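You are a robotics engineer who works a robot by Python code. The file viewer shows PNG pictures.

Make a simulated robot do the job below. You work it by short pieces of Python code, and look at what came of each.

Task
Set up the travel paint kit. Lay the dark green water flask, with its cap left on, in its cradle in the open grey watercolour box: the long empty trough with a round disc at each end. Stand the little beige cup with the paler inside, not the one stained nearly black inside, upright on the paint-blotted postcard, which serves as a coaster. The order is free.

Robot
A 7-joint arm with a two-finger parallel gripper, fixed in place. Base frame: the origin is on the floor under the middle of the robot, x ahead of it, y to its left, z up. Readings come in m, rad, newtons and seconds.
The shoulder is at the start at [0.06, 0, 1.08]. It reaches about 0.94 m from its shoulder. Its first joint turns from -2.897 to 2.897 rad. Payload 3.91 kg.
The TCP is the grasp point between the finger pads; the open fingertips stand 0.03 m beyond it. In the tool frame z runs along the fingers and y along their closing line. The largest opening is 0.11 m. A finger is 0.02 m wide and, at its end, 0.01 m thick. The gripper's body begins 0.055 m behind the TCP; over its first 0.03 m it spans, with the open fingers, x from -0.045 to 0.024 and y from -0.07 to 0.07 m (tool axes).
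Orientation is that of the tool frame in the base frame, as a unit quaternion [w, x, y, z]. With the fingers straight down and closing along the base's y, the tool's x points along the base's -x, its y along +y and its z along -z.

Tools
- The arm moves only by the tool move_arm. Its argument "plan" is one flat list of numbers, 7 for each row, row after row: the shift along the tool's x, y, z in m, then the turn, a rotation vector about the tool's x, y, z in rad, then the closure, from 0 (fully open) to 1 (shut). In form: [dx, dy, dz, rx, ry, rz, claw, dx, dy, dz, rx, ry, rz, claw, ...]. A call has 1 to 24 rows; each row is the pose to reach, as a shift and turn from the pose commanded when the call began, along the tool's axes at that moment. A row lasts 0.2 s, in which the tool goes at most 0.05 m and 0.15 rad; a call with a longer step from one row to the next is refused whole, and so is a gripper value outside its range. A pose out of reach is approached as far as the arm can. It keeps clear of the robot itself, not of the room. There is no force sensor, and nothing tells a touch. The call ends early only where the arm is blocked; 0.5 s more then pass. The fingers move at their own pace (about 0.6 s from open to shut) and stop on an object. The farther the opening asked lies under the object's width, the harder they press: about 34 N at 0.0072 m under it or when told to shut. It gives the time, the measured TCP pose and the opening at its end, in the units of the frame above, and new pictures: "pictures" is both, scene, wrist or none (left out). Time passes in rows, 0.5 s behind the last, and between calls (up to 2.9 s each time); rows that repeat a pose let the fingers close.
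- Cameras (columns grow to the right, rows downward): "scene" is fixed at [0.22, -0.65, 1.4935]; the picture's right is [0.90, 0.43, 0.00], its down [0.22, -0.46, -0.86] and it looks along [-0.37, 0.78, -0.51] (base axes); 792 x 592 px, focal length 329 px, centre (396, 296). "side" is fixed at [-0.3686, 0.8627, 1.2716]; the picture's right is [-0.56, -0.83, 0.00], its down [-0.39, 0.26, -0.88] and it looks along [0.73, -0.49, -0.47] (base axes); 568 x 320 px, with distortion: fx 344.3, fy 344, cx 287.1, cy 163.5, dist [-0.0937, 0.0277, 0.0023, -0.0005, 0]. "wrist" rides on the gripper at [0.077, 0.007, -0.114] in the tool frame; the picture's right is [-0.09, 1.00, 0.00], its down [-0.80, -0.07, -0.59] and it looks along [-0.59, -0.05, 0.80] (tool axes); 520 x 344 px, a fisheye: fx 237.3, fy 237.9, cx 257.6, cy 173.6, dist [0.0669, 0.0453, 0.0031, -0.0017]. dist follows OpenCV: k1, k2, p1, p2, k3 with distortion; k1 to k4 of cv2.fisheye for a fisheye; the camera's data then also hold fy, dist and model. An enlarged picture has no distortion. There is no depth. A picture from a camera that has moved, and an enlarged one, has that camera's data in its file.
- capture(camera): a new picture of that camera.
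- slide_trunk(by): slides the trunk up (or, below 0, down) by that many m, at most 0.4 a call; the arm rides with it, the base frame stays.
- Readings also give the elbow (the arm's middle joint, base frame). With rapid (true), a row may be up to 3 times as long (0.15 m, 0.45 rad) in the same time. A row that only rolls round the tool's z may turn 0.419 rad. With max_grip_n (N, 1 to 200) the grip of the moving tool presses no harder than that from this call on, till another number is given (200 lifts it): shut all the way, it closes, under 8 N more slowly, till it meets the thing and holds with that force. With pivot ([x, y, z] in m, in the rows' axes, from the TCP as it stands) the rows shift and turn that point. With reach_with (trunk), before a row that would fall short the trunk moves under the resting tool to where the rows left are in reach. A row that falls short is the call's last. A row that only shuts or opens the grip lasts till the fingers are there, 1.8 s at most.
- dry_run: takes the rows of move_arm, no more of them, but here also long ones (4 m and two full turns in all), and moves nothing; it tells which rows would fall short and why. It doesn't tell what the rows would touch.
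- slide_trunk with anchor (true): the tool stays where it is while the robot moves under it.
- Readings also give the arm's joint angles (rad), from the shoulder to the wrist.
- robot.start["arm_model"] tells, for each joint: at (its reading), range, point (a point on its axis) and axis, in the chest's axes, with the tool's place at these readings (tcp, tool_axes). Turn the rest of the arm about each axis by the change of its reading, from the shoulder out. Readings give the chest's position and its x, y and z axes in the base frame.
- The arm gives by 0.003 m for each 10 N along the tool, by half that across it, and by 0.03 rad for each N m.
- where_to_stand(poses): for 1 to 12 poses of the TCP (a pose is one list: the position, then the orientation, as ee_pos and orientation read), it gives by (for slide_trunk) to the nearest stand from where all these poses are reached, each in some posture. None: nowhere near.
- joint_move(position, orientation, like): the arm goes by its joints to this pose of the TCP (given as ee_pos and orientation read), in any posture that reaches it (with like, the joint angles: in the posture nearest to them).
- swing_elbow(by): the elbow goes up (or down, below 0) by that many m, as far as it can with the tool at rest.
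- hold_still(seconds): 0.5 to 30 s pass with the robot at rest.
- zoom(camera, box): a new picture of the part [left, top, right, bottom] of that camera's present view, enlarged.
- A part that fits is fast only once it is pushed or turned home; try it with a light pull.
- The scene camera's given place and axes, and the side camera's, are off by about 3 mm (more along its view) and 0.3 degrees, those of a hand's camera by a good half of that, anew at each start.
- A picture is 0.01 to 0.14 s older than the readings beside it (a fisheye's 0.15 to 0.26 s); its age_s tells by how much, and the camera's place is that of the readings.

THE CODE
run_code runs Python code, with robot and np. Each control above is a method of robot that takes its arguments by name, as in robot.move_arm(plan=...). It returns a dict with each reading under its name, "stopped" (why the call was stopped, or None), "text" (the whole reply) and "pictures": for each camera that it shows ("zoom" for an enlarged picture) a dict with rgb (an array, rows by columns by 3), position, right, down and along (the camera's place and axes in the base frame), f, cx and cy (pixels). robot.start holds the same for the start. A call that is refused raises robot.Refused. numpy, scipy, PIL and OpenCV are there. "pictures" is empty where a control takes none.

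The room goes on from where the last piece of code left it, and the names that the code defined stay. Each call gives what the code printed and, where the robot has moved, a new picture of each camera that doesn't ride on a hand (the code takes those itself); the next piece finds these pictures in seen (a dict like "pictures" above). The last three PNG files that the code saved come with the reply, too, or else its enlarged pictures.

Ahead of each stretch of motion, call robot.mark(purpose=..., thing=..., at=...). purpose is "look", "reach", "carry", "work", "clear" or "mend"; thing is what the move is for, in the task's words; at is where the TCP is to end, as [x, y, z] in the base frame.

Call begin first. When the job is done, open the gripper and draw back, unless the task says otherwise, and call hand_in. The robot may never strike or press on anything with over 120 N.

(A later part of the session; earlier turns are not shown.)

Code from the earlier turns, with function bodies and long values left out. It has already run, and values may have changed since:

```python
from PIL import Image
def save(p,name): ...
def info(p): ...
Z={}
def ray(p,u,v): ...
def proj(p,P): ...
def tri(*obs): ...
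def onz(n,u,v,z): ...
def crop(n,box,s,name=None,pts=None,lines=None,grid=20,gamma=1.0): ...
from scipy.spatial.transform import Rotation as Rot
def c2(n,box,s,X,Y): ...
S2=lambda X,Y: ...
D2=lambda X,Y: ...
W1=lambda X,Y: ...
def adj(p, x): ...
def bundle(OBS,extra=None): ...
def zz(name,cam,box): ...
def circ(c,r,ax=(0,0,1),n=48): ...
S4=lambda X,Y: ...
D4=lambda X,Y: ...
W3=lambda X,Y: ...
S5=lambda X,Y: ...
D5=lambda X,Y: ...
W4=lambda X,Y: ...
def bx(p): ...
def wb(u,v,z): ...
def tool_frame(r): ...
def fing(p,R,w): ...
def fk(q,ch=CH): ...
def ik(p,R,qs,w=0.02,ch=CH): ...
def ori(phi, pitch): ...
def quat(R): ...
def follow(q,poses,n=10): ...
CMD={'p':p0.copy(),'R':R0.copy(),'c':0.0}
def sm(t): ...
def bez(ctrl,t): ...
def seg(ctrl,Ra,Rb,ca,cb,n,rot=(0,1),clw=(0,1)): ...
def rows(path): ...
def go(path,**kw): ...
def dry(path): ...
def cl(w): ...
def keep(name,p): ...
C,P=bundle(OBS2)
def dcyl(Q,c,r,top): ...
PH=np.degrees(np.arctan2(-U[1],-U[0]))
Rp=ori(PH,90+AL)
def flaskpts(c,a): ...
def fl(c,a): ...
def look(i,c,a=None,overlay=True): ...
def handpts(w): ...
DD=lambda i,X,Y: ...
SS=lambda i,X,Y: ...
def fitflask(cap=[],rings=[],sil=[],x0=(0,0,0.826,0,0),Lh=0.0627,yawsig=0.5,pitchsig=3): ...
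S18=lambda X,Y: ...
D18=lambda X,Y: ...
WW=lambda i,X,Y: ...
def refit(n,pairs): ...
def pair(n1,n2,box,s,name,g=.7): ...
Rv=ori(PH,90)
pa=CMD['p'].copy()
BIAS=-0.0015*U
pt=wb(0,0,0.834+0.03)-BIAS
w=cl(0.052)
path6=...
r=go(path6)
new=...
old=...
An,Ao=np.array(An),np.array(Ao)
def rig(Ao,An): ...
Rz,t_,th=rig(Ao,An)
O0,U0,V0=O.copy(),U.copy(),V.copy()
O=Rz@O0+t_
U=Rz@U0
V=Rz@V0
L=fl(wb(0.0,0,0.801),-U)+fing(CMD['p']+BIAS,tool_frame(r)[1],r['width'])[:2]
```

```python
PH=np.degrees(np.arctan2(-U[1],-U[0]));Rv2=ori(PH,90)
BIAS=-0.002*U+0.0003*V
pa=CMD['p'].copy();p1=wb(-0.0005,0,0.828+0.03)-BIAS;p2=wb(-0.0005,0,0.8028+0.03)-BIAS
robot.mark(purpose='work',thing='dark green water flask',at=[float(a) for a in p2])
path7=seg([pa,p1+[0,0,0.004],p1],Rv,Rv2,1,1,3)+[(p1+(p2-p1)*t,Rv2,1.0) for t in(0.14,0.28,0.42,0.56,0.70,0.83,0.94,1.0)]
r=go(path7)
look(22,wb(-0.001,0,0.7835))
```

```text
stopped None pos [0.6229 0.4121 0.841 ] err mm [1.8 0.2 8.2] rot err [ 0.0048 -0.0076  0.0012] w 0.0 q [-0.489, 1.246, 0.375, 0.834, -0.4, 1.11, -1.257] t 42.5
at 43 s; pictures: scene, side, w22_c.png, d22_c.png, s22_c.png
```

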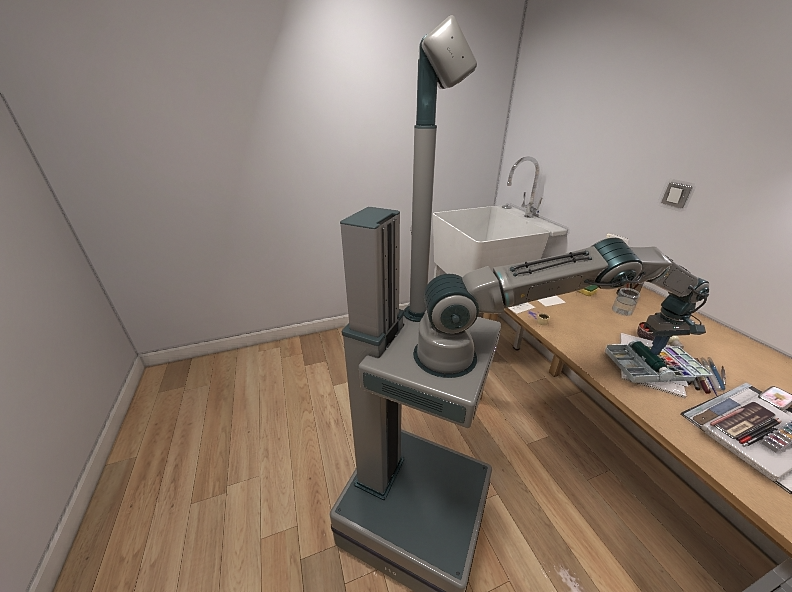

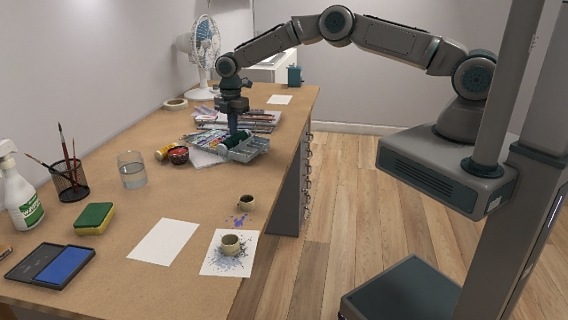

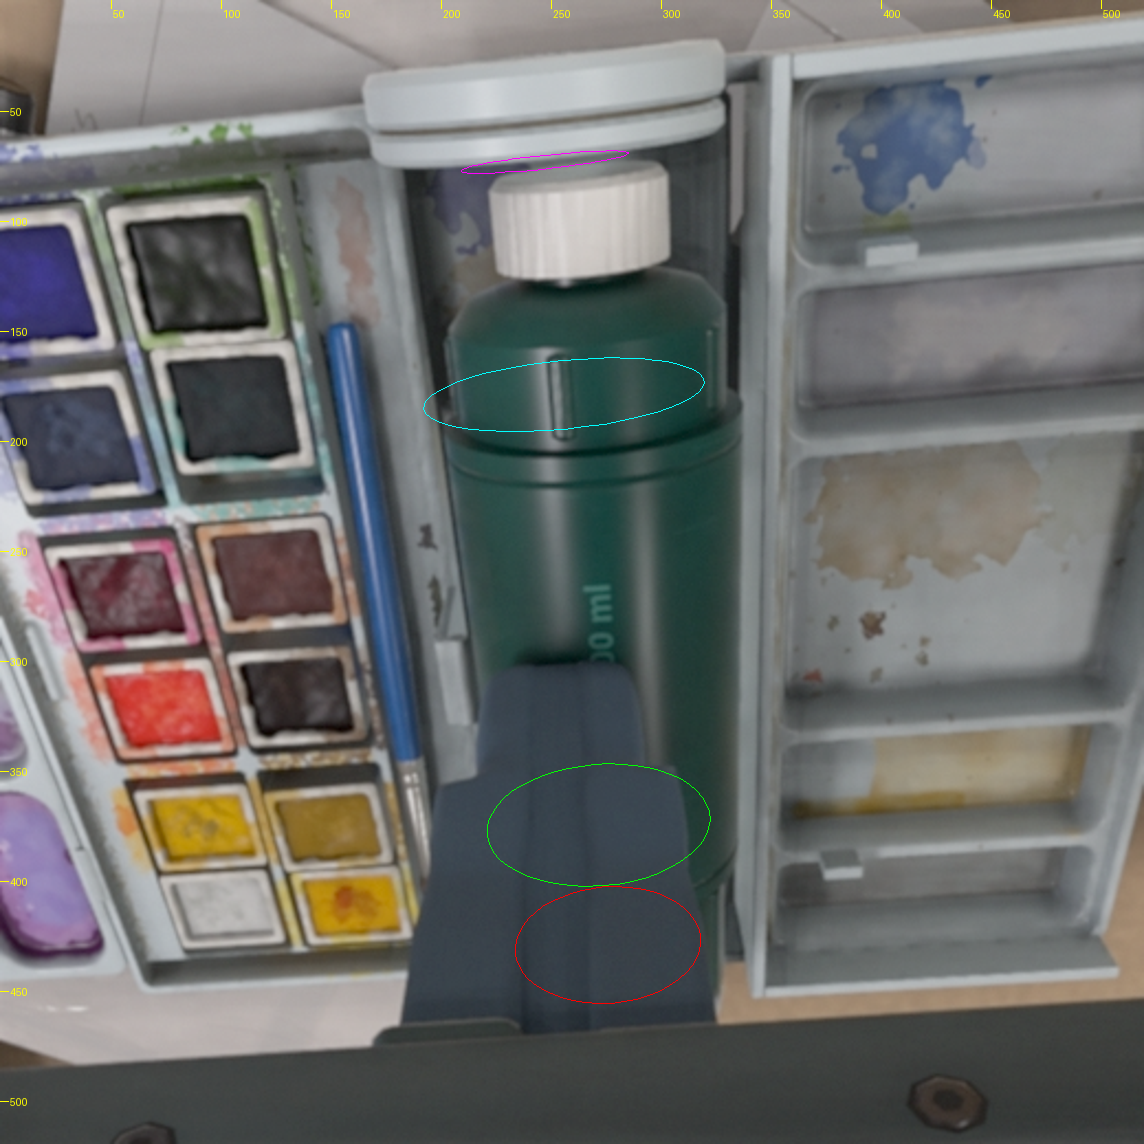

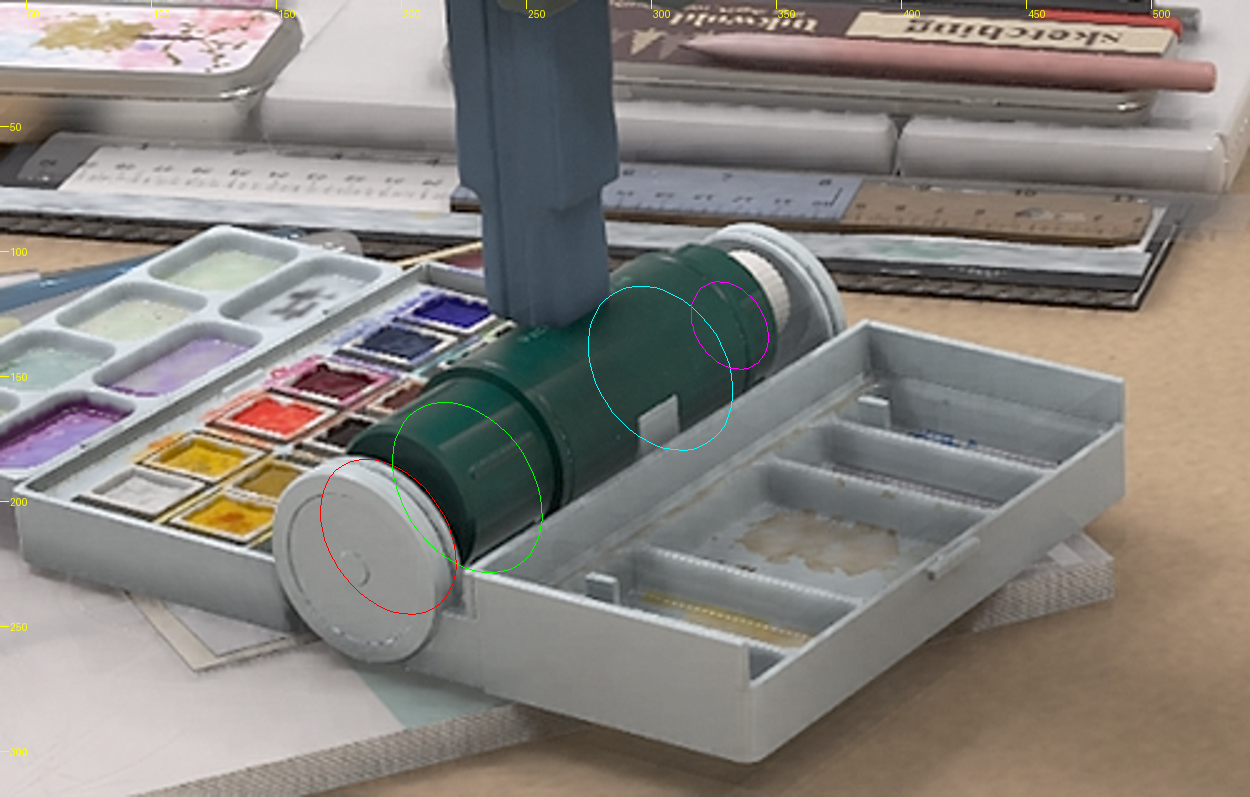

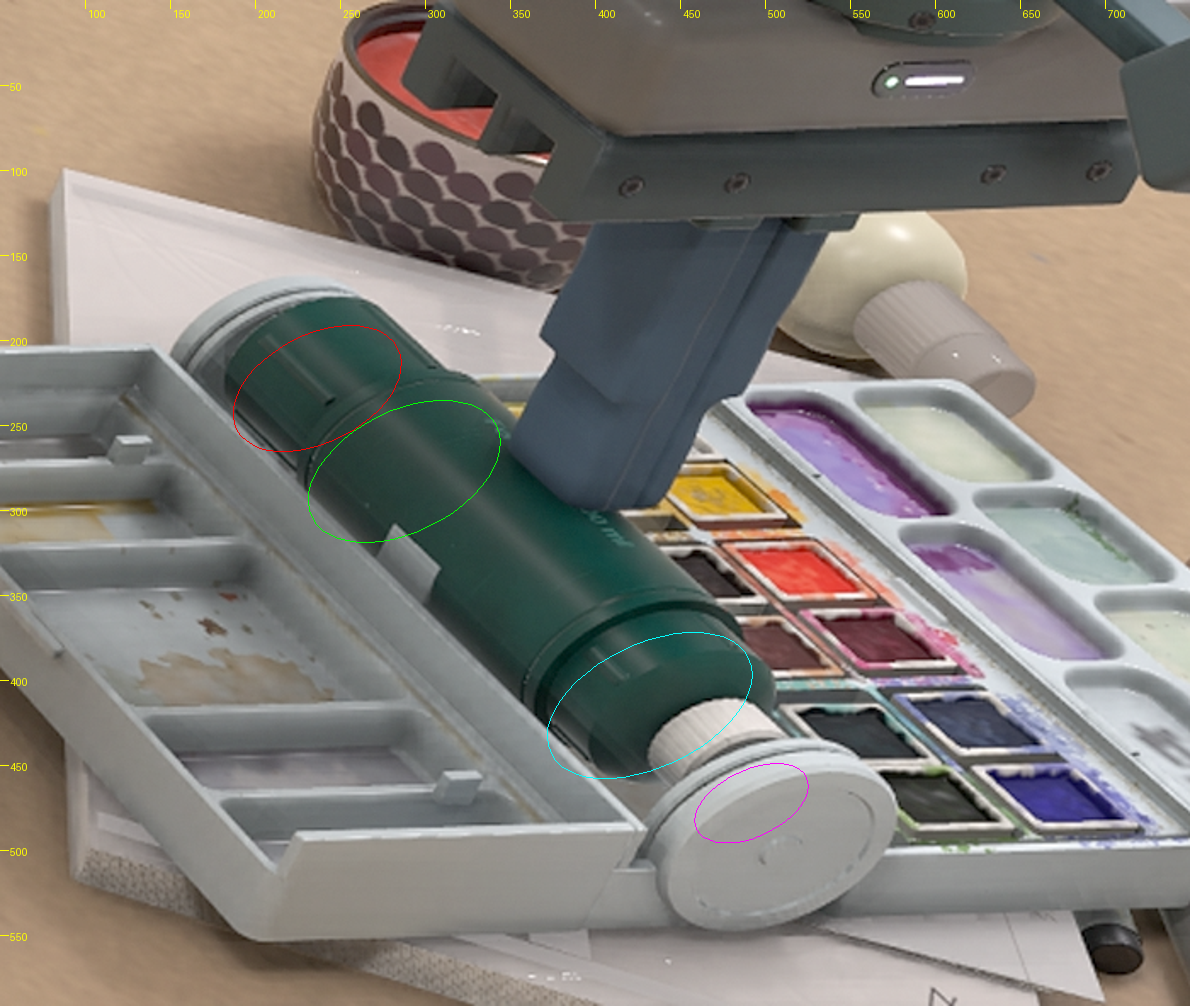

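```python
zz('w23','wrist',[220,95,310,185]);zz('d23','side',[215,125,262,152]);zz('s23','scene',[628,338,682,384])
crop('w23',(0,0,520,520),2.2,grid=50,gamma=.6)
crop('d23',(0,0,568,319),2.2,grid=50,gamma=.6)
crop('s23',(0,0,792,592),1.6,grid=50,gamma=.6)
print(r['text'])
```

```text
clock: 42.5
ee_pos: [0.6229, 0.4121, 0.841]
orientation: [-0.004, 0.855, -0.518, 0.002]
width: 0.0
joint angles: [-0.489, 1.246, 0.375, 0.834, -0.4, 1.11, -1.257]
elbow: [0.3798, 0.1875, 1.1688]
joints allow a turn about the tool's z of: [4.712, -1.92]
trunk travel left (down, up): [-0.525, 0.085]
chest position: [-0.0007, 0.0, 1.0813]
chest axes: [[1.0, -0.0001, 0.0011], [0.0001, 1.0, 0.0006], [-0.0011, -0.0006, 1.0]]
at 43 s; pictures: w23_c.png, d23_c.png, s23_c.png
```

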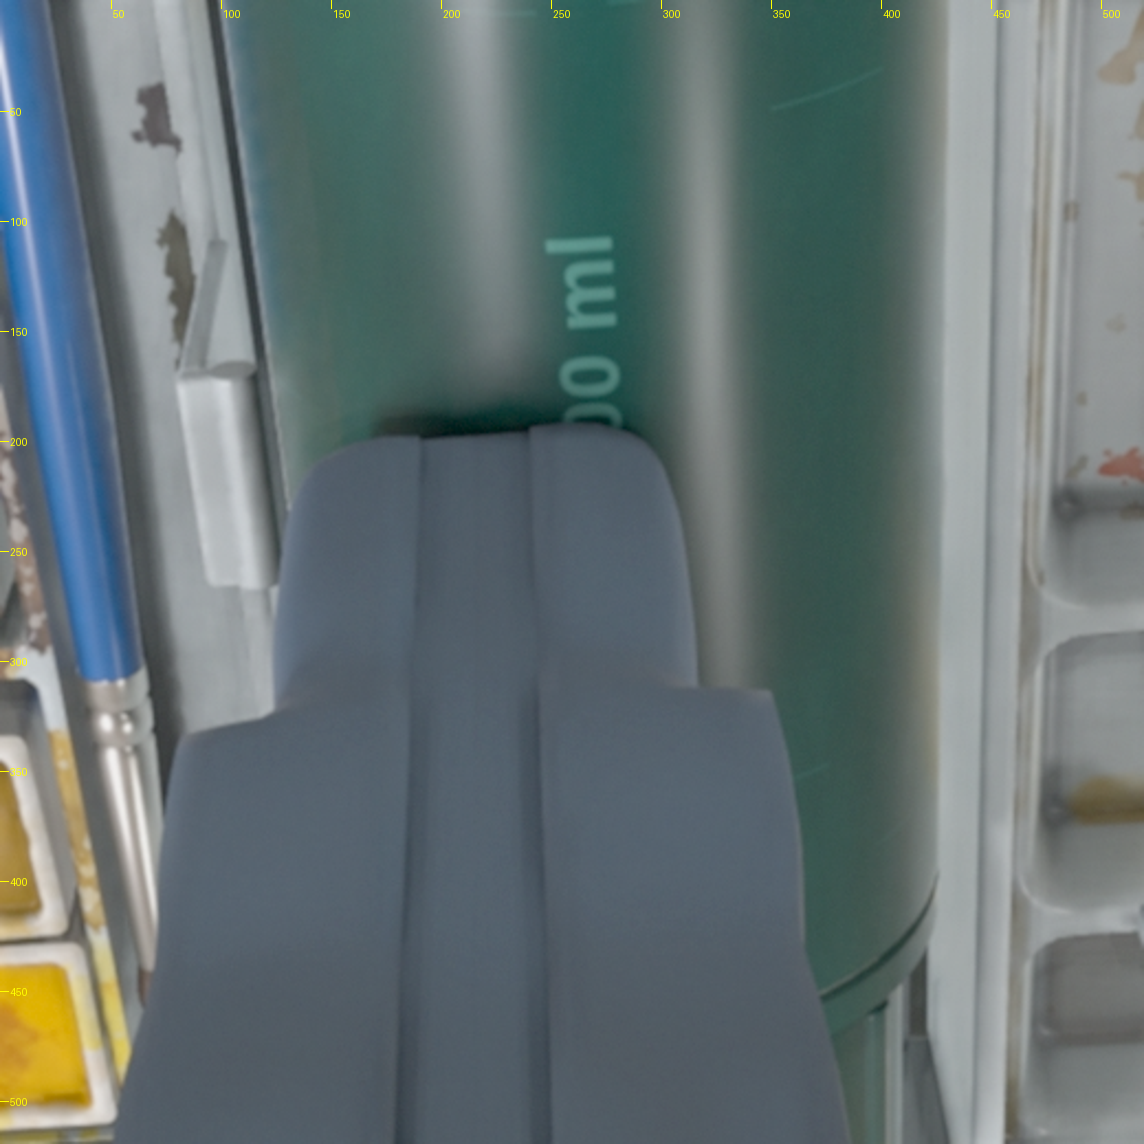

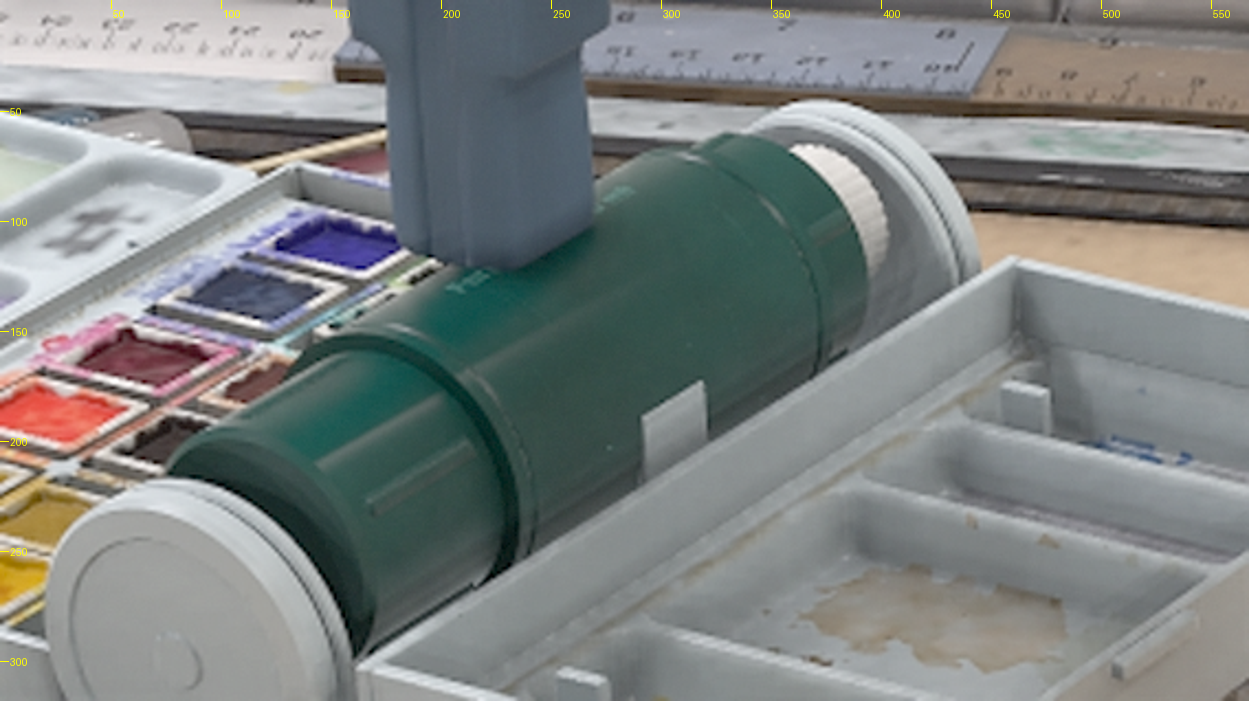

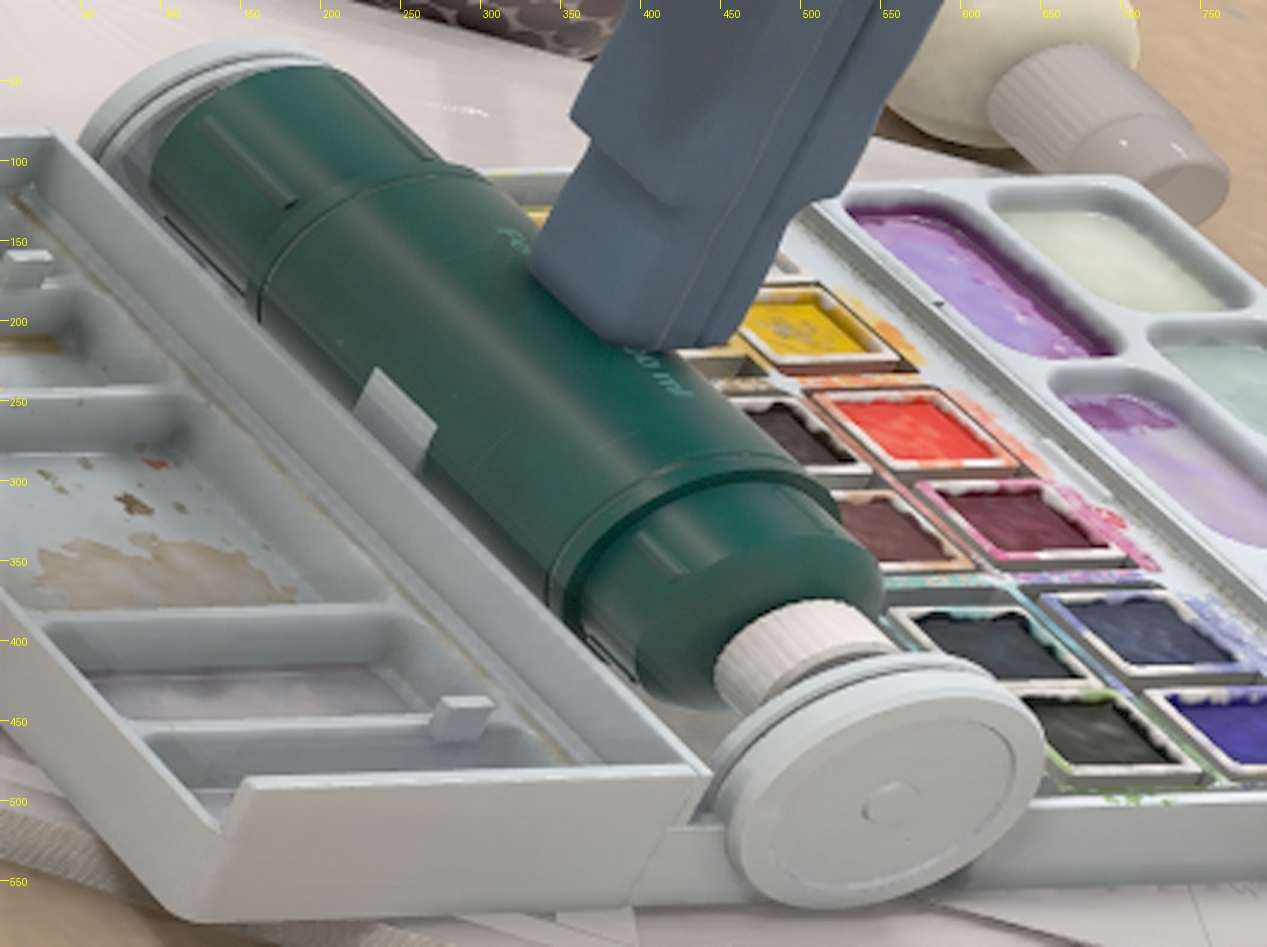

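```python
S23=lambda X,Y:c2('s23',(0,0),1.6,X,Y);D23=lambda X,Y:c2('d23',(0,0),2.2,X,Y);W23=lambda X,Y:c2('w23',(0,0),2.2,X,Y)
ref={'A':[S5(787,773),D5(945,243)],'B':[S5(90,128),DD(19,450,567)],'pegA':[S5(541,702),D5(965,366)],'pegB':[S5(76,257),D5(541,657)]}
new={'A':[S23(712,773),D23(1015,257)],'B':[S23(50,128),D23(358,665)],'pegA':[S23(467,701),D23(1026,385)],'pegB':[S23(30,255),D23(583,673)]}
Ao=np.array([tri(*ref[k])[0] for k in ref]);An=np.array([tri(*new[k])[0] for k in ref]);print((An-Ao).round(4))
Rz,t_,th=rig(Ao,An);O=Rz@O0+t_;U=Rz@U0;V=Rz@V0;print('turn deg',np.degrees(th),'shift',(O-O0)@U0,(O-O0)@V0,O)
for k,o in {'clipA':[S23(437,428),D23(704,380)],'clipB':[S23(377,367),D23(642,417)]}.items(): print(k,bx(tri(*o)[0]),tri(*o)[1])
refit('w22',[(Rz@P['pegA']+t_,WW(22,891,253)),(Rz@P['pegB']+t_,WW(22,840,868)),(Rz@P['B']+t_,WW(22,753,996)),(Rz@P['LB']+t_,WW(22,1116,972)),(Rz@P['A']+t_,WW(22,773,55))])
Z['w23']=dict(Z['w23'],**{k:Z['w22'][k] for k in('position','right','down','along')})
print('P bead',bx(onz(*W23(233,368),0.7937)),bx(onz(*W23(256,368),0.7937)),'P outer',bx(onz(*W23(180,377),0.7945)))
sil=[S23(300,365),S23(520,565),S23(510,192),S23(780,450),D23(430,280),D23(630,170),W23(228,60),W23(275,420),W23(948,100),W23(938,800)]
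c,a=fitflask(sil=sil,rings=[(S23(300,66),-.0617,.0172),(S23(200,103),-.0617,.0172),(S23(153,165),-.0617,.0172),(WW(22,580,165),.0627,.0105)],x0=(0,-0.004,0.792,0,0),yawsig=3)
print('tip',bx(np.array(r['ee_pos'])-[0,0,.03]))
L=fl(c,a)+fing(CMD['p']+BIAS+[0,0,0.008],tool_frame(r)[1],r['width'])[:2]
crop('w22',(0,0,520,520),2.2,grid=50,gamma=.6,lines=L+[circ(wb(-0.0675,0,0.7835),0.021,U)])
crop('d23',(0,0,568,319),2.2,grid=50,gamma=.6,lines=L)
crop('s23',(0,0,792,592),1.6,grid=50,gamma=.6,lines=L)
```

```text
[[-0.0102 -0.0052  0.0004]
 [-0.0052 -0.0015  0.0001]
 [-0.0098 -0.004  -0.0002]
 [-0.0067 -0.0024 -0.0002]]
turn deg -2.2429030206923617 shift -0.0003654515897042346 -0.008574753696373758 [0.61975389 0.40959291 0.        ]
clipA [ -7.2 -23.5 794.2] [0.1, 0.1]
clipB [  6.6 -23.3 794.3] [0.0, 0.0]
[ 0.0022 -0.0003 -0.0013  0.0004  0.0018  0.0011] [-0.2 -0.6  0.5  1.4 -0.4 -1.   0.  -0.1  0.2  0.3  1.1 -0.1 -0.6  0.1
  0.5  0.3]
P bead [ -6.1  17.9 793.7] [ -6.1  16.6 793.7] P outer [ -6.2  21.  794.5]
centre [ -1.4  -4.1 793.4] yaw/pitch deg [ 0.18 -0.07] cap [-64.1  -4.  793.3] bottom [ 61.3  -4.3 793.4] res [ 0.5  0.1  0.1  0.3 -0.  -1.8  0.6 -0.4 -0.4 -1.2  0.3  0.4  0.6  0.4
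  0.  -0. ]
tip [8.00e-01 3.90e+00 8.11e+02]
at 43 s; pictures: w22_c.png, d23_c.png, s23_c.png
```

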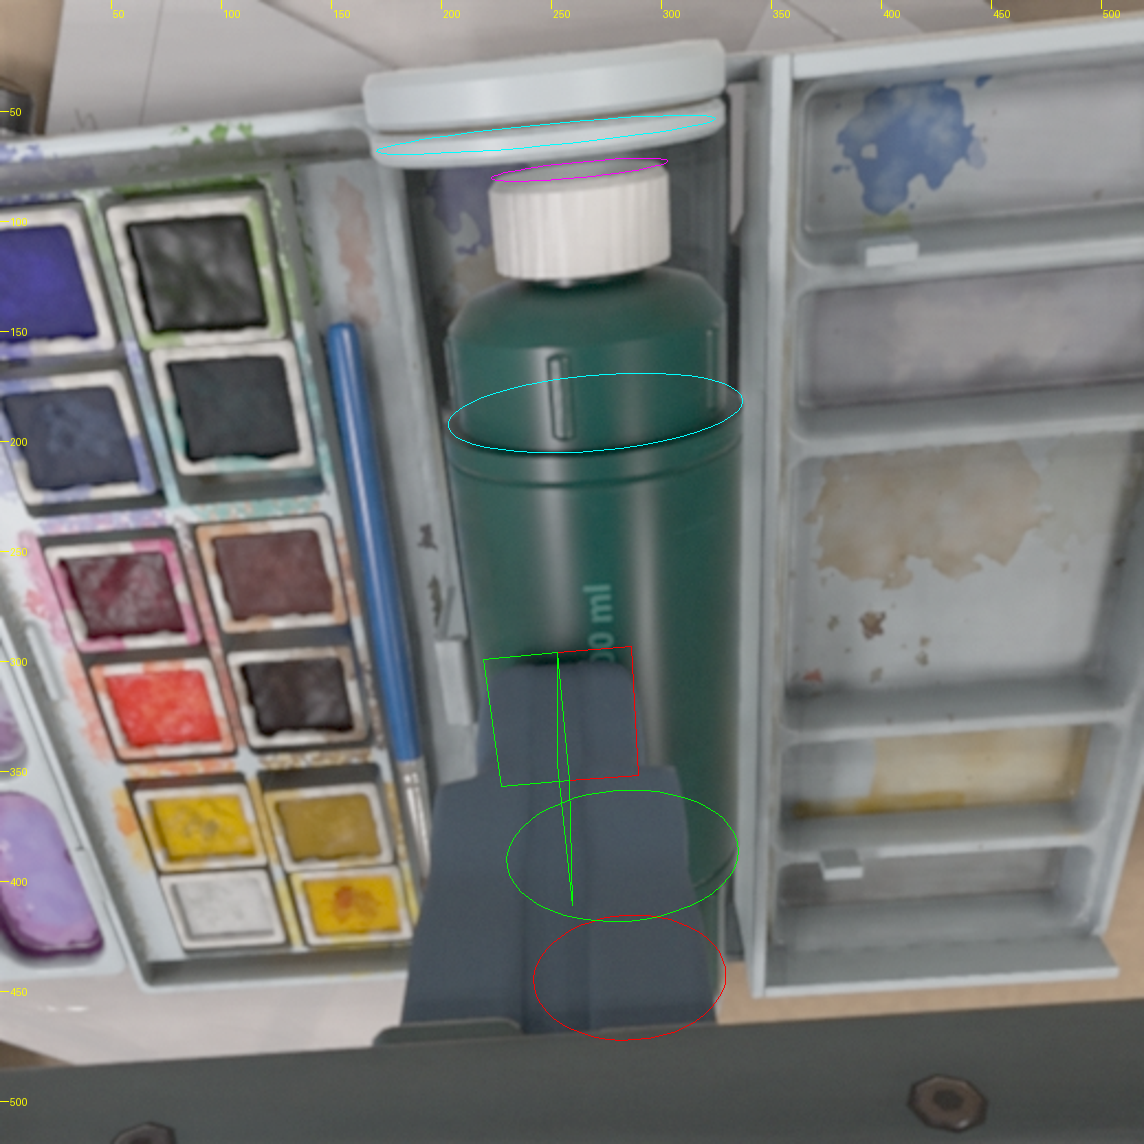

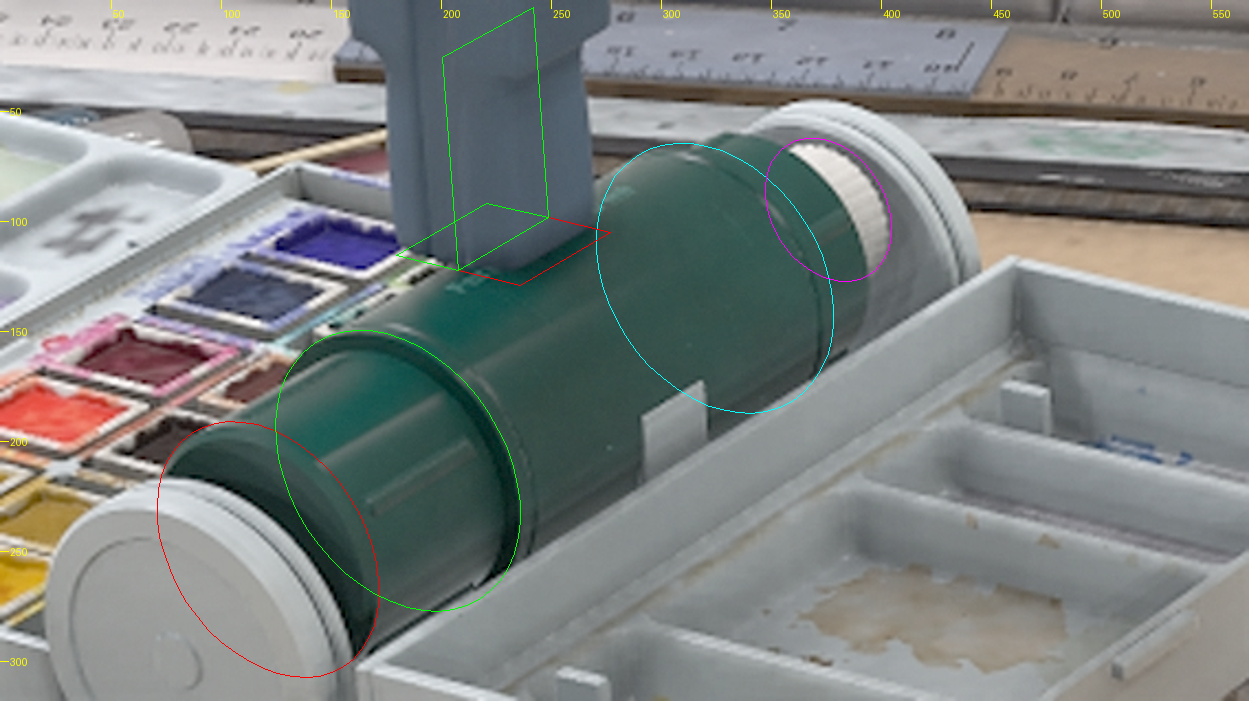

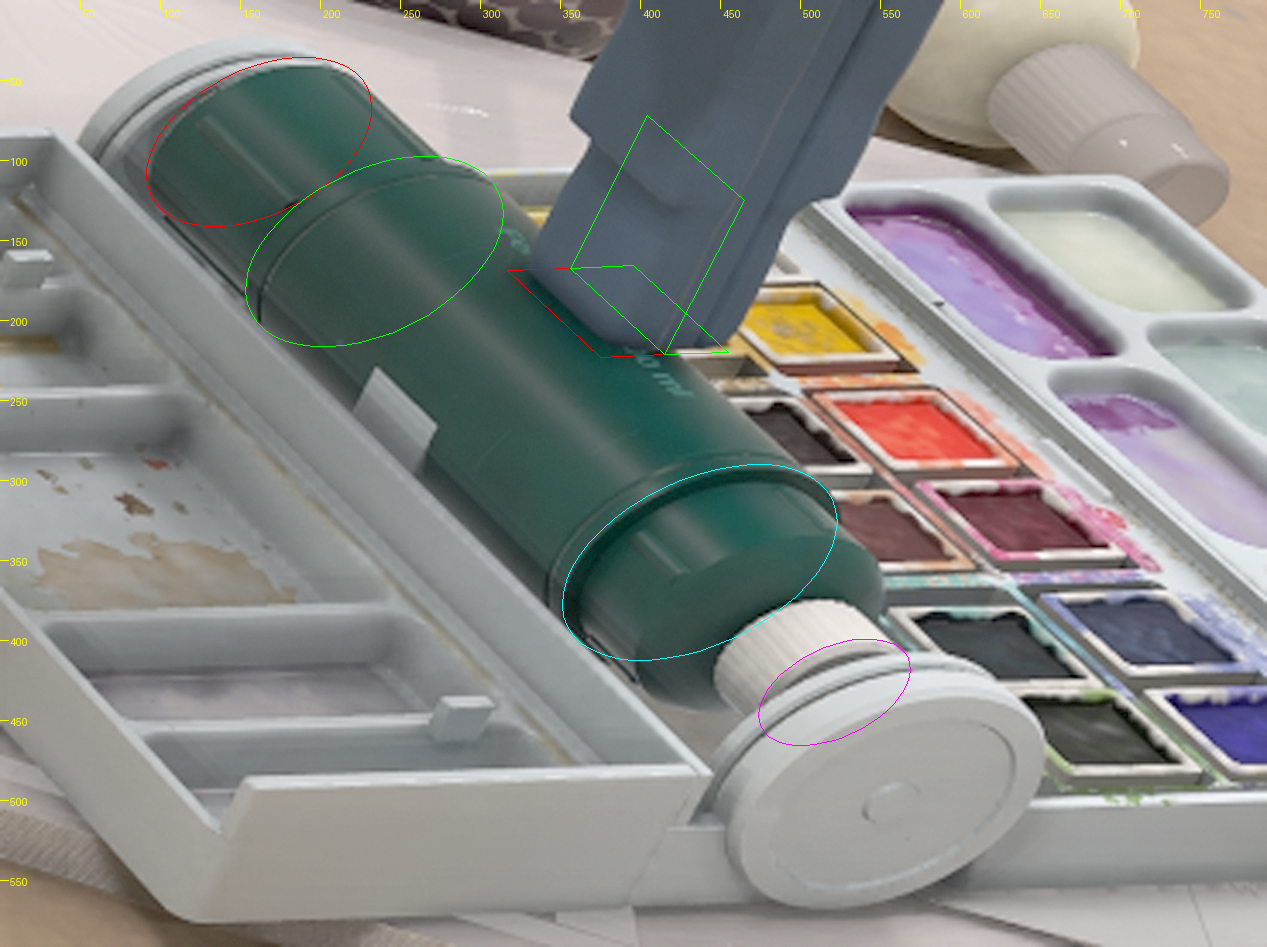

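```python
PH=np.degrees(np.arctan2(-U[1],-U[0]));Rv3=ori(PH,90)
pa=CMD['p'].copy();p1=wb(-0.0005,-0.0005,0.822+0.03)-BIAS
robot.mark(purpose='mend',thing='dark green water flask',at=[float(a) for a in p1])
w=cl(0.022)
path8=[(pa+[0,0,0.004],Rv2,1.0),(pa+[0,0,0.009],Rv2,1.0),(pa+[0,0,0.014],Rv2,1.0),((pa+[0,0,0.017]+p1)/2,Rv3,w),(p1,Rv3,w),(p1,Rv3,w)]
r=go(path8)
look(24,wb(-0.001,0,0.7935))
```

```text
stopped None pos [0.6185 0.4098 0.8505] err mm [ 0.2 -0.8 -1.5] rot err [-0.0004 -0.0045  0.0024] w 0.0221 q [-0.483, 1.211, 0.375, 0.88, -0.396, 1.103, -1.239] t 44.6
at 45 s; pictures: scene, side, w24_c.png, d24_c.png, s24_c.png
```

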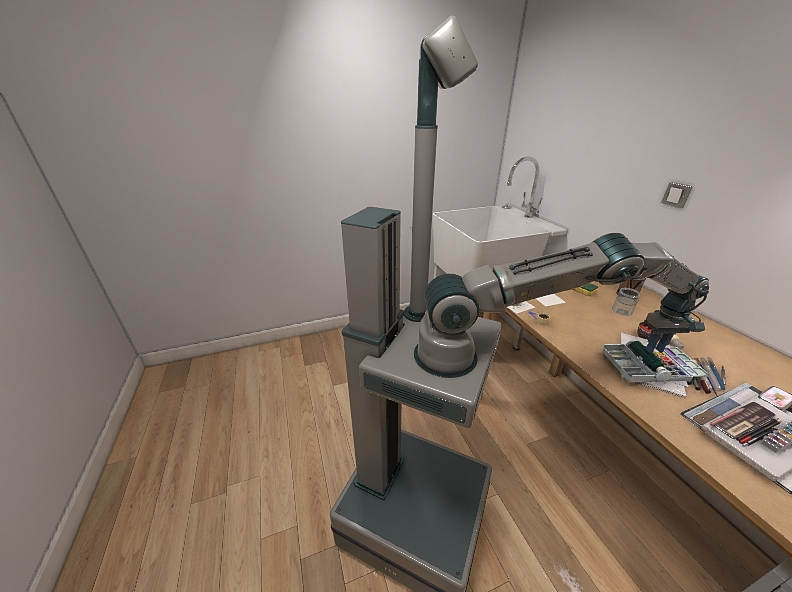

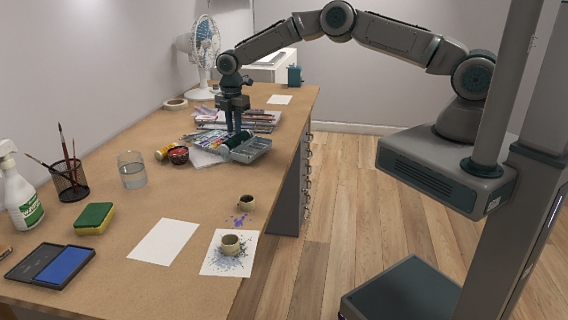

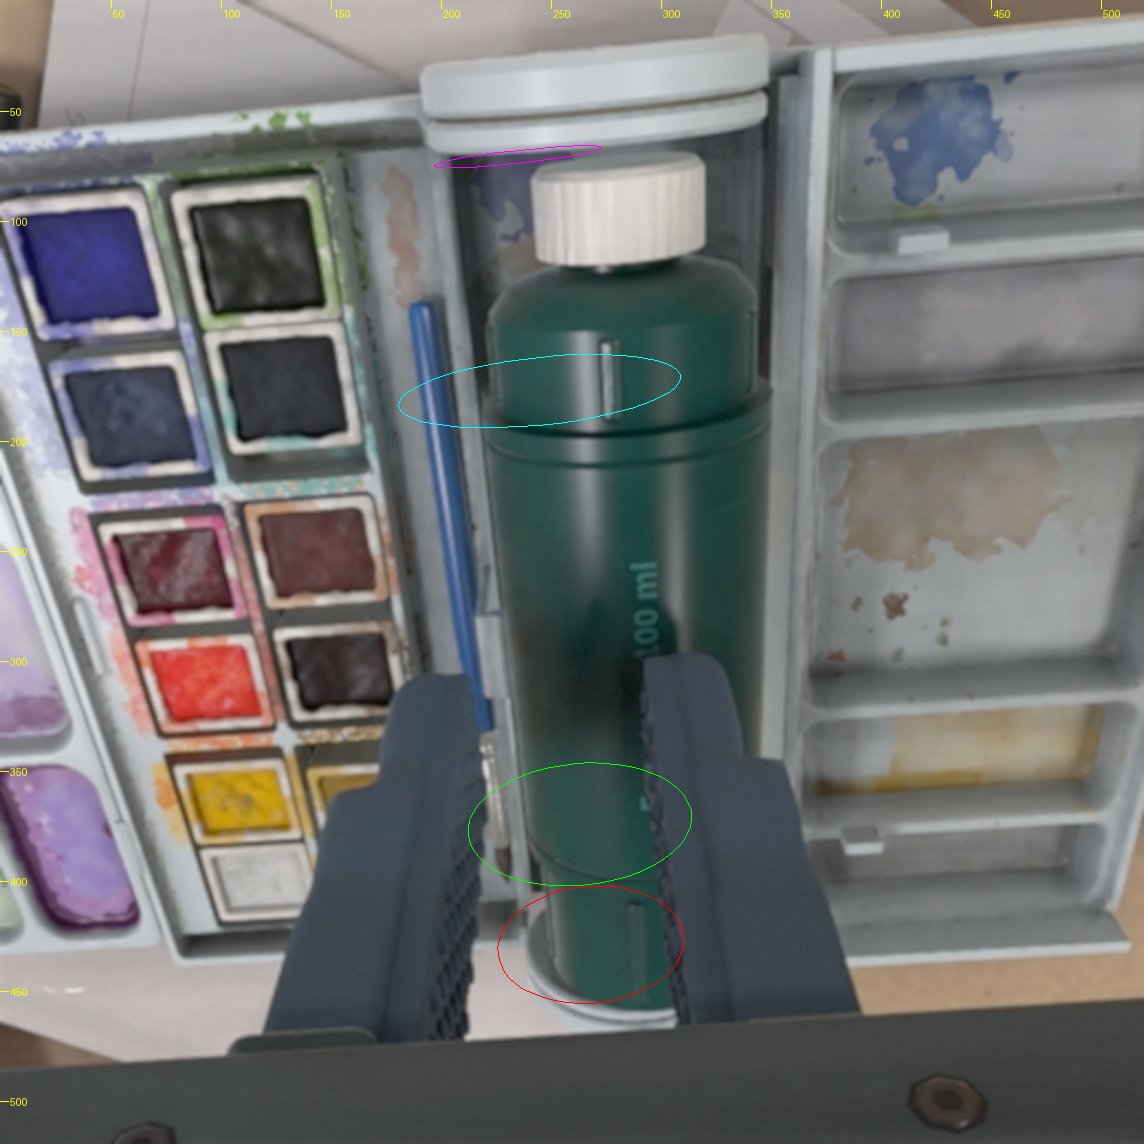

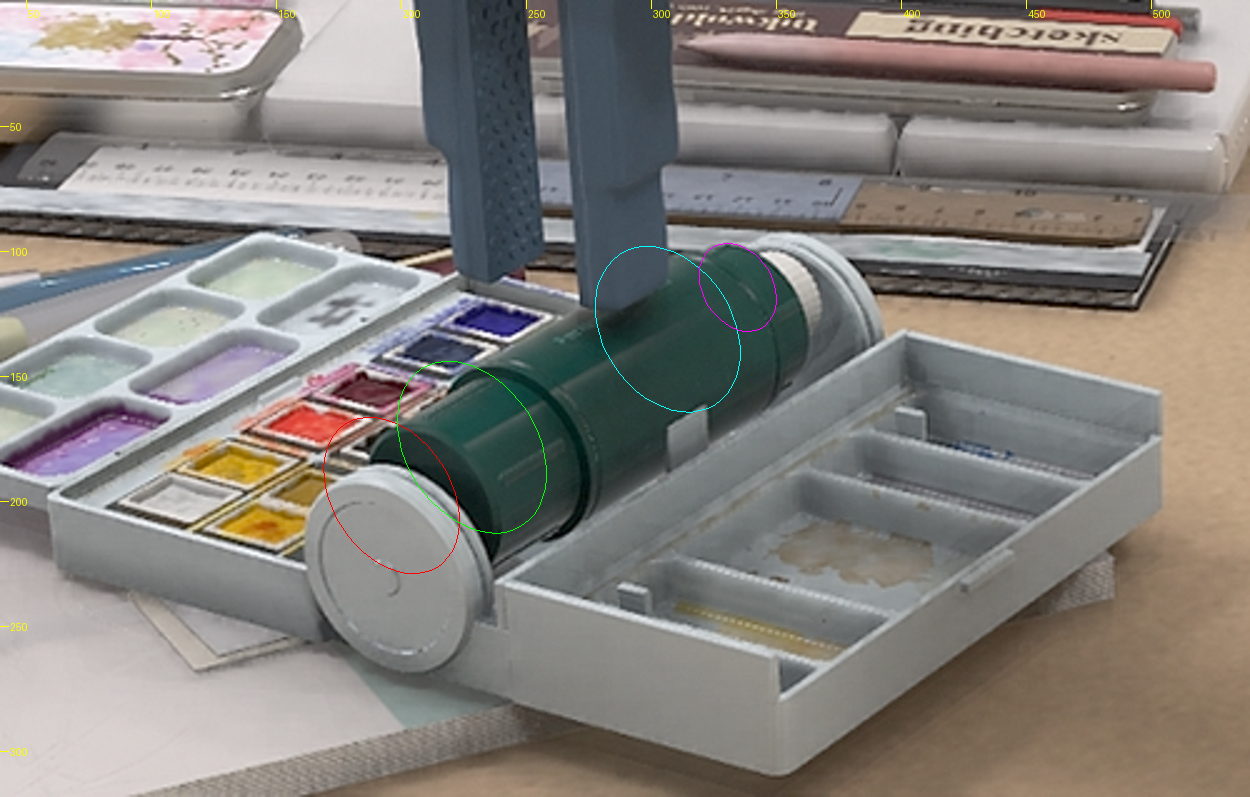

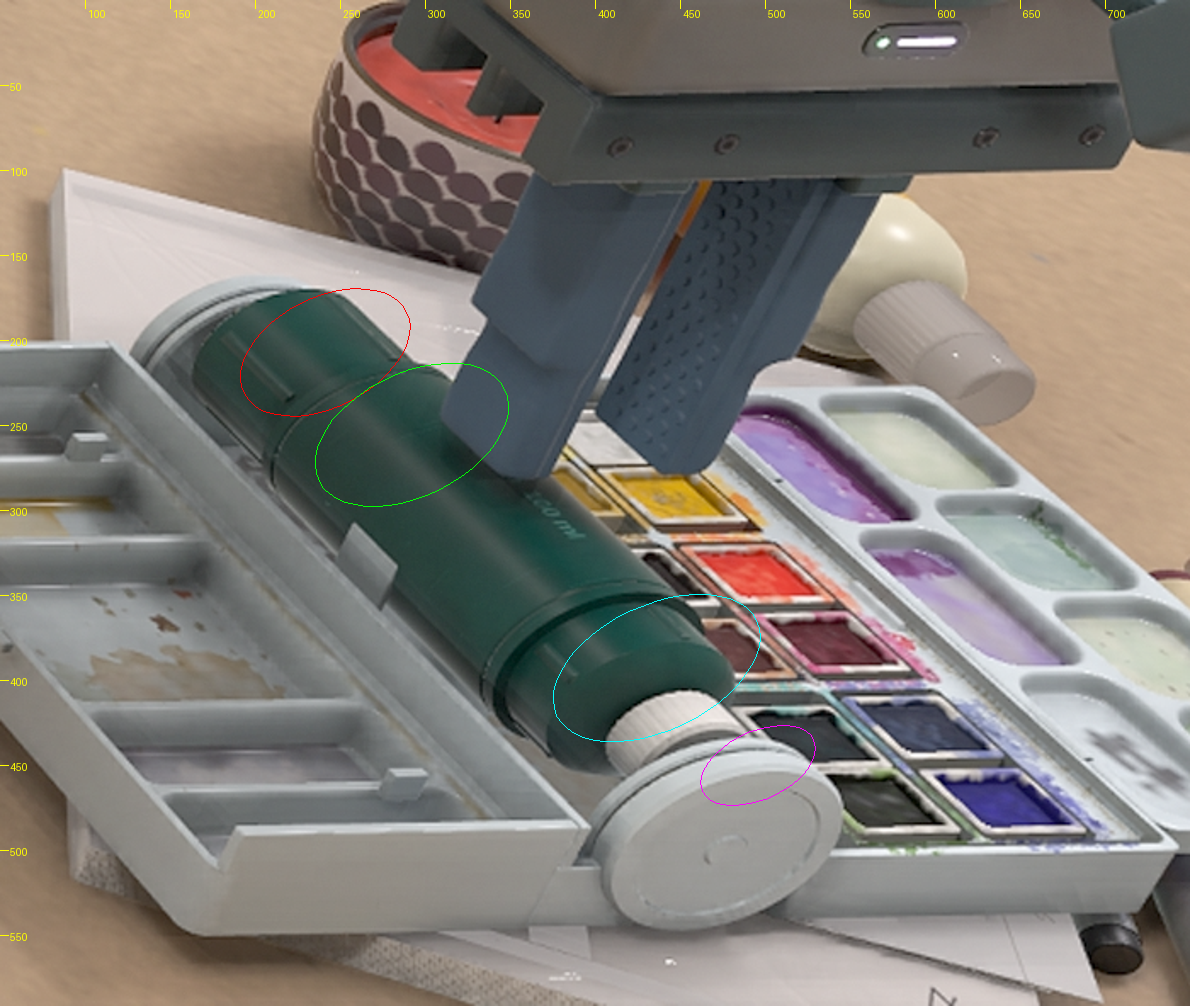

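```python
zz('w25','wrist',[225,90,315,180]);zz('d25','side',[218,125,265,152]);zz('s25','scene',[624,338,678,384])
crop('w25',(0,0,520,520),2.2,grid=50,gamma=.6)
crop('d25',(0,0,568,319),2.2,grid=50,gamma=.6)
crop('s25',(0,0,792,592),1.6,grid=50,gamma=.6)
```

```text
at 45 s; pictures: w25_c.png, d25_c.png, s25_c.png
```

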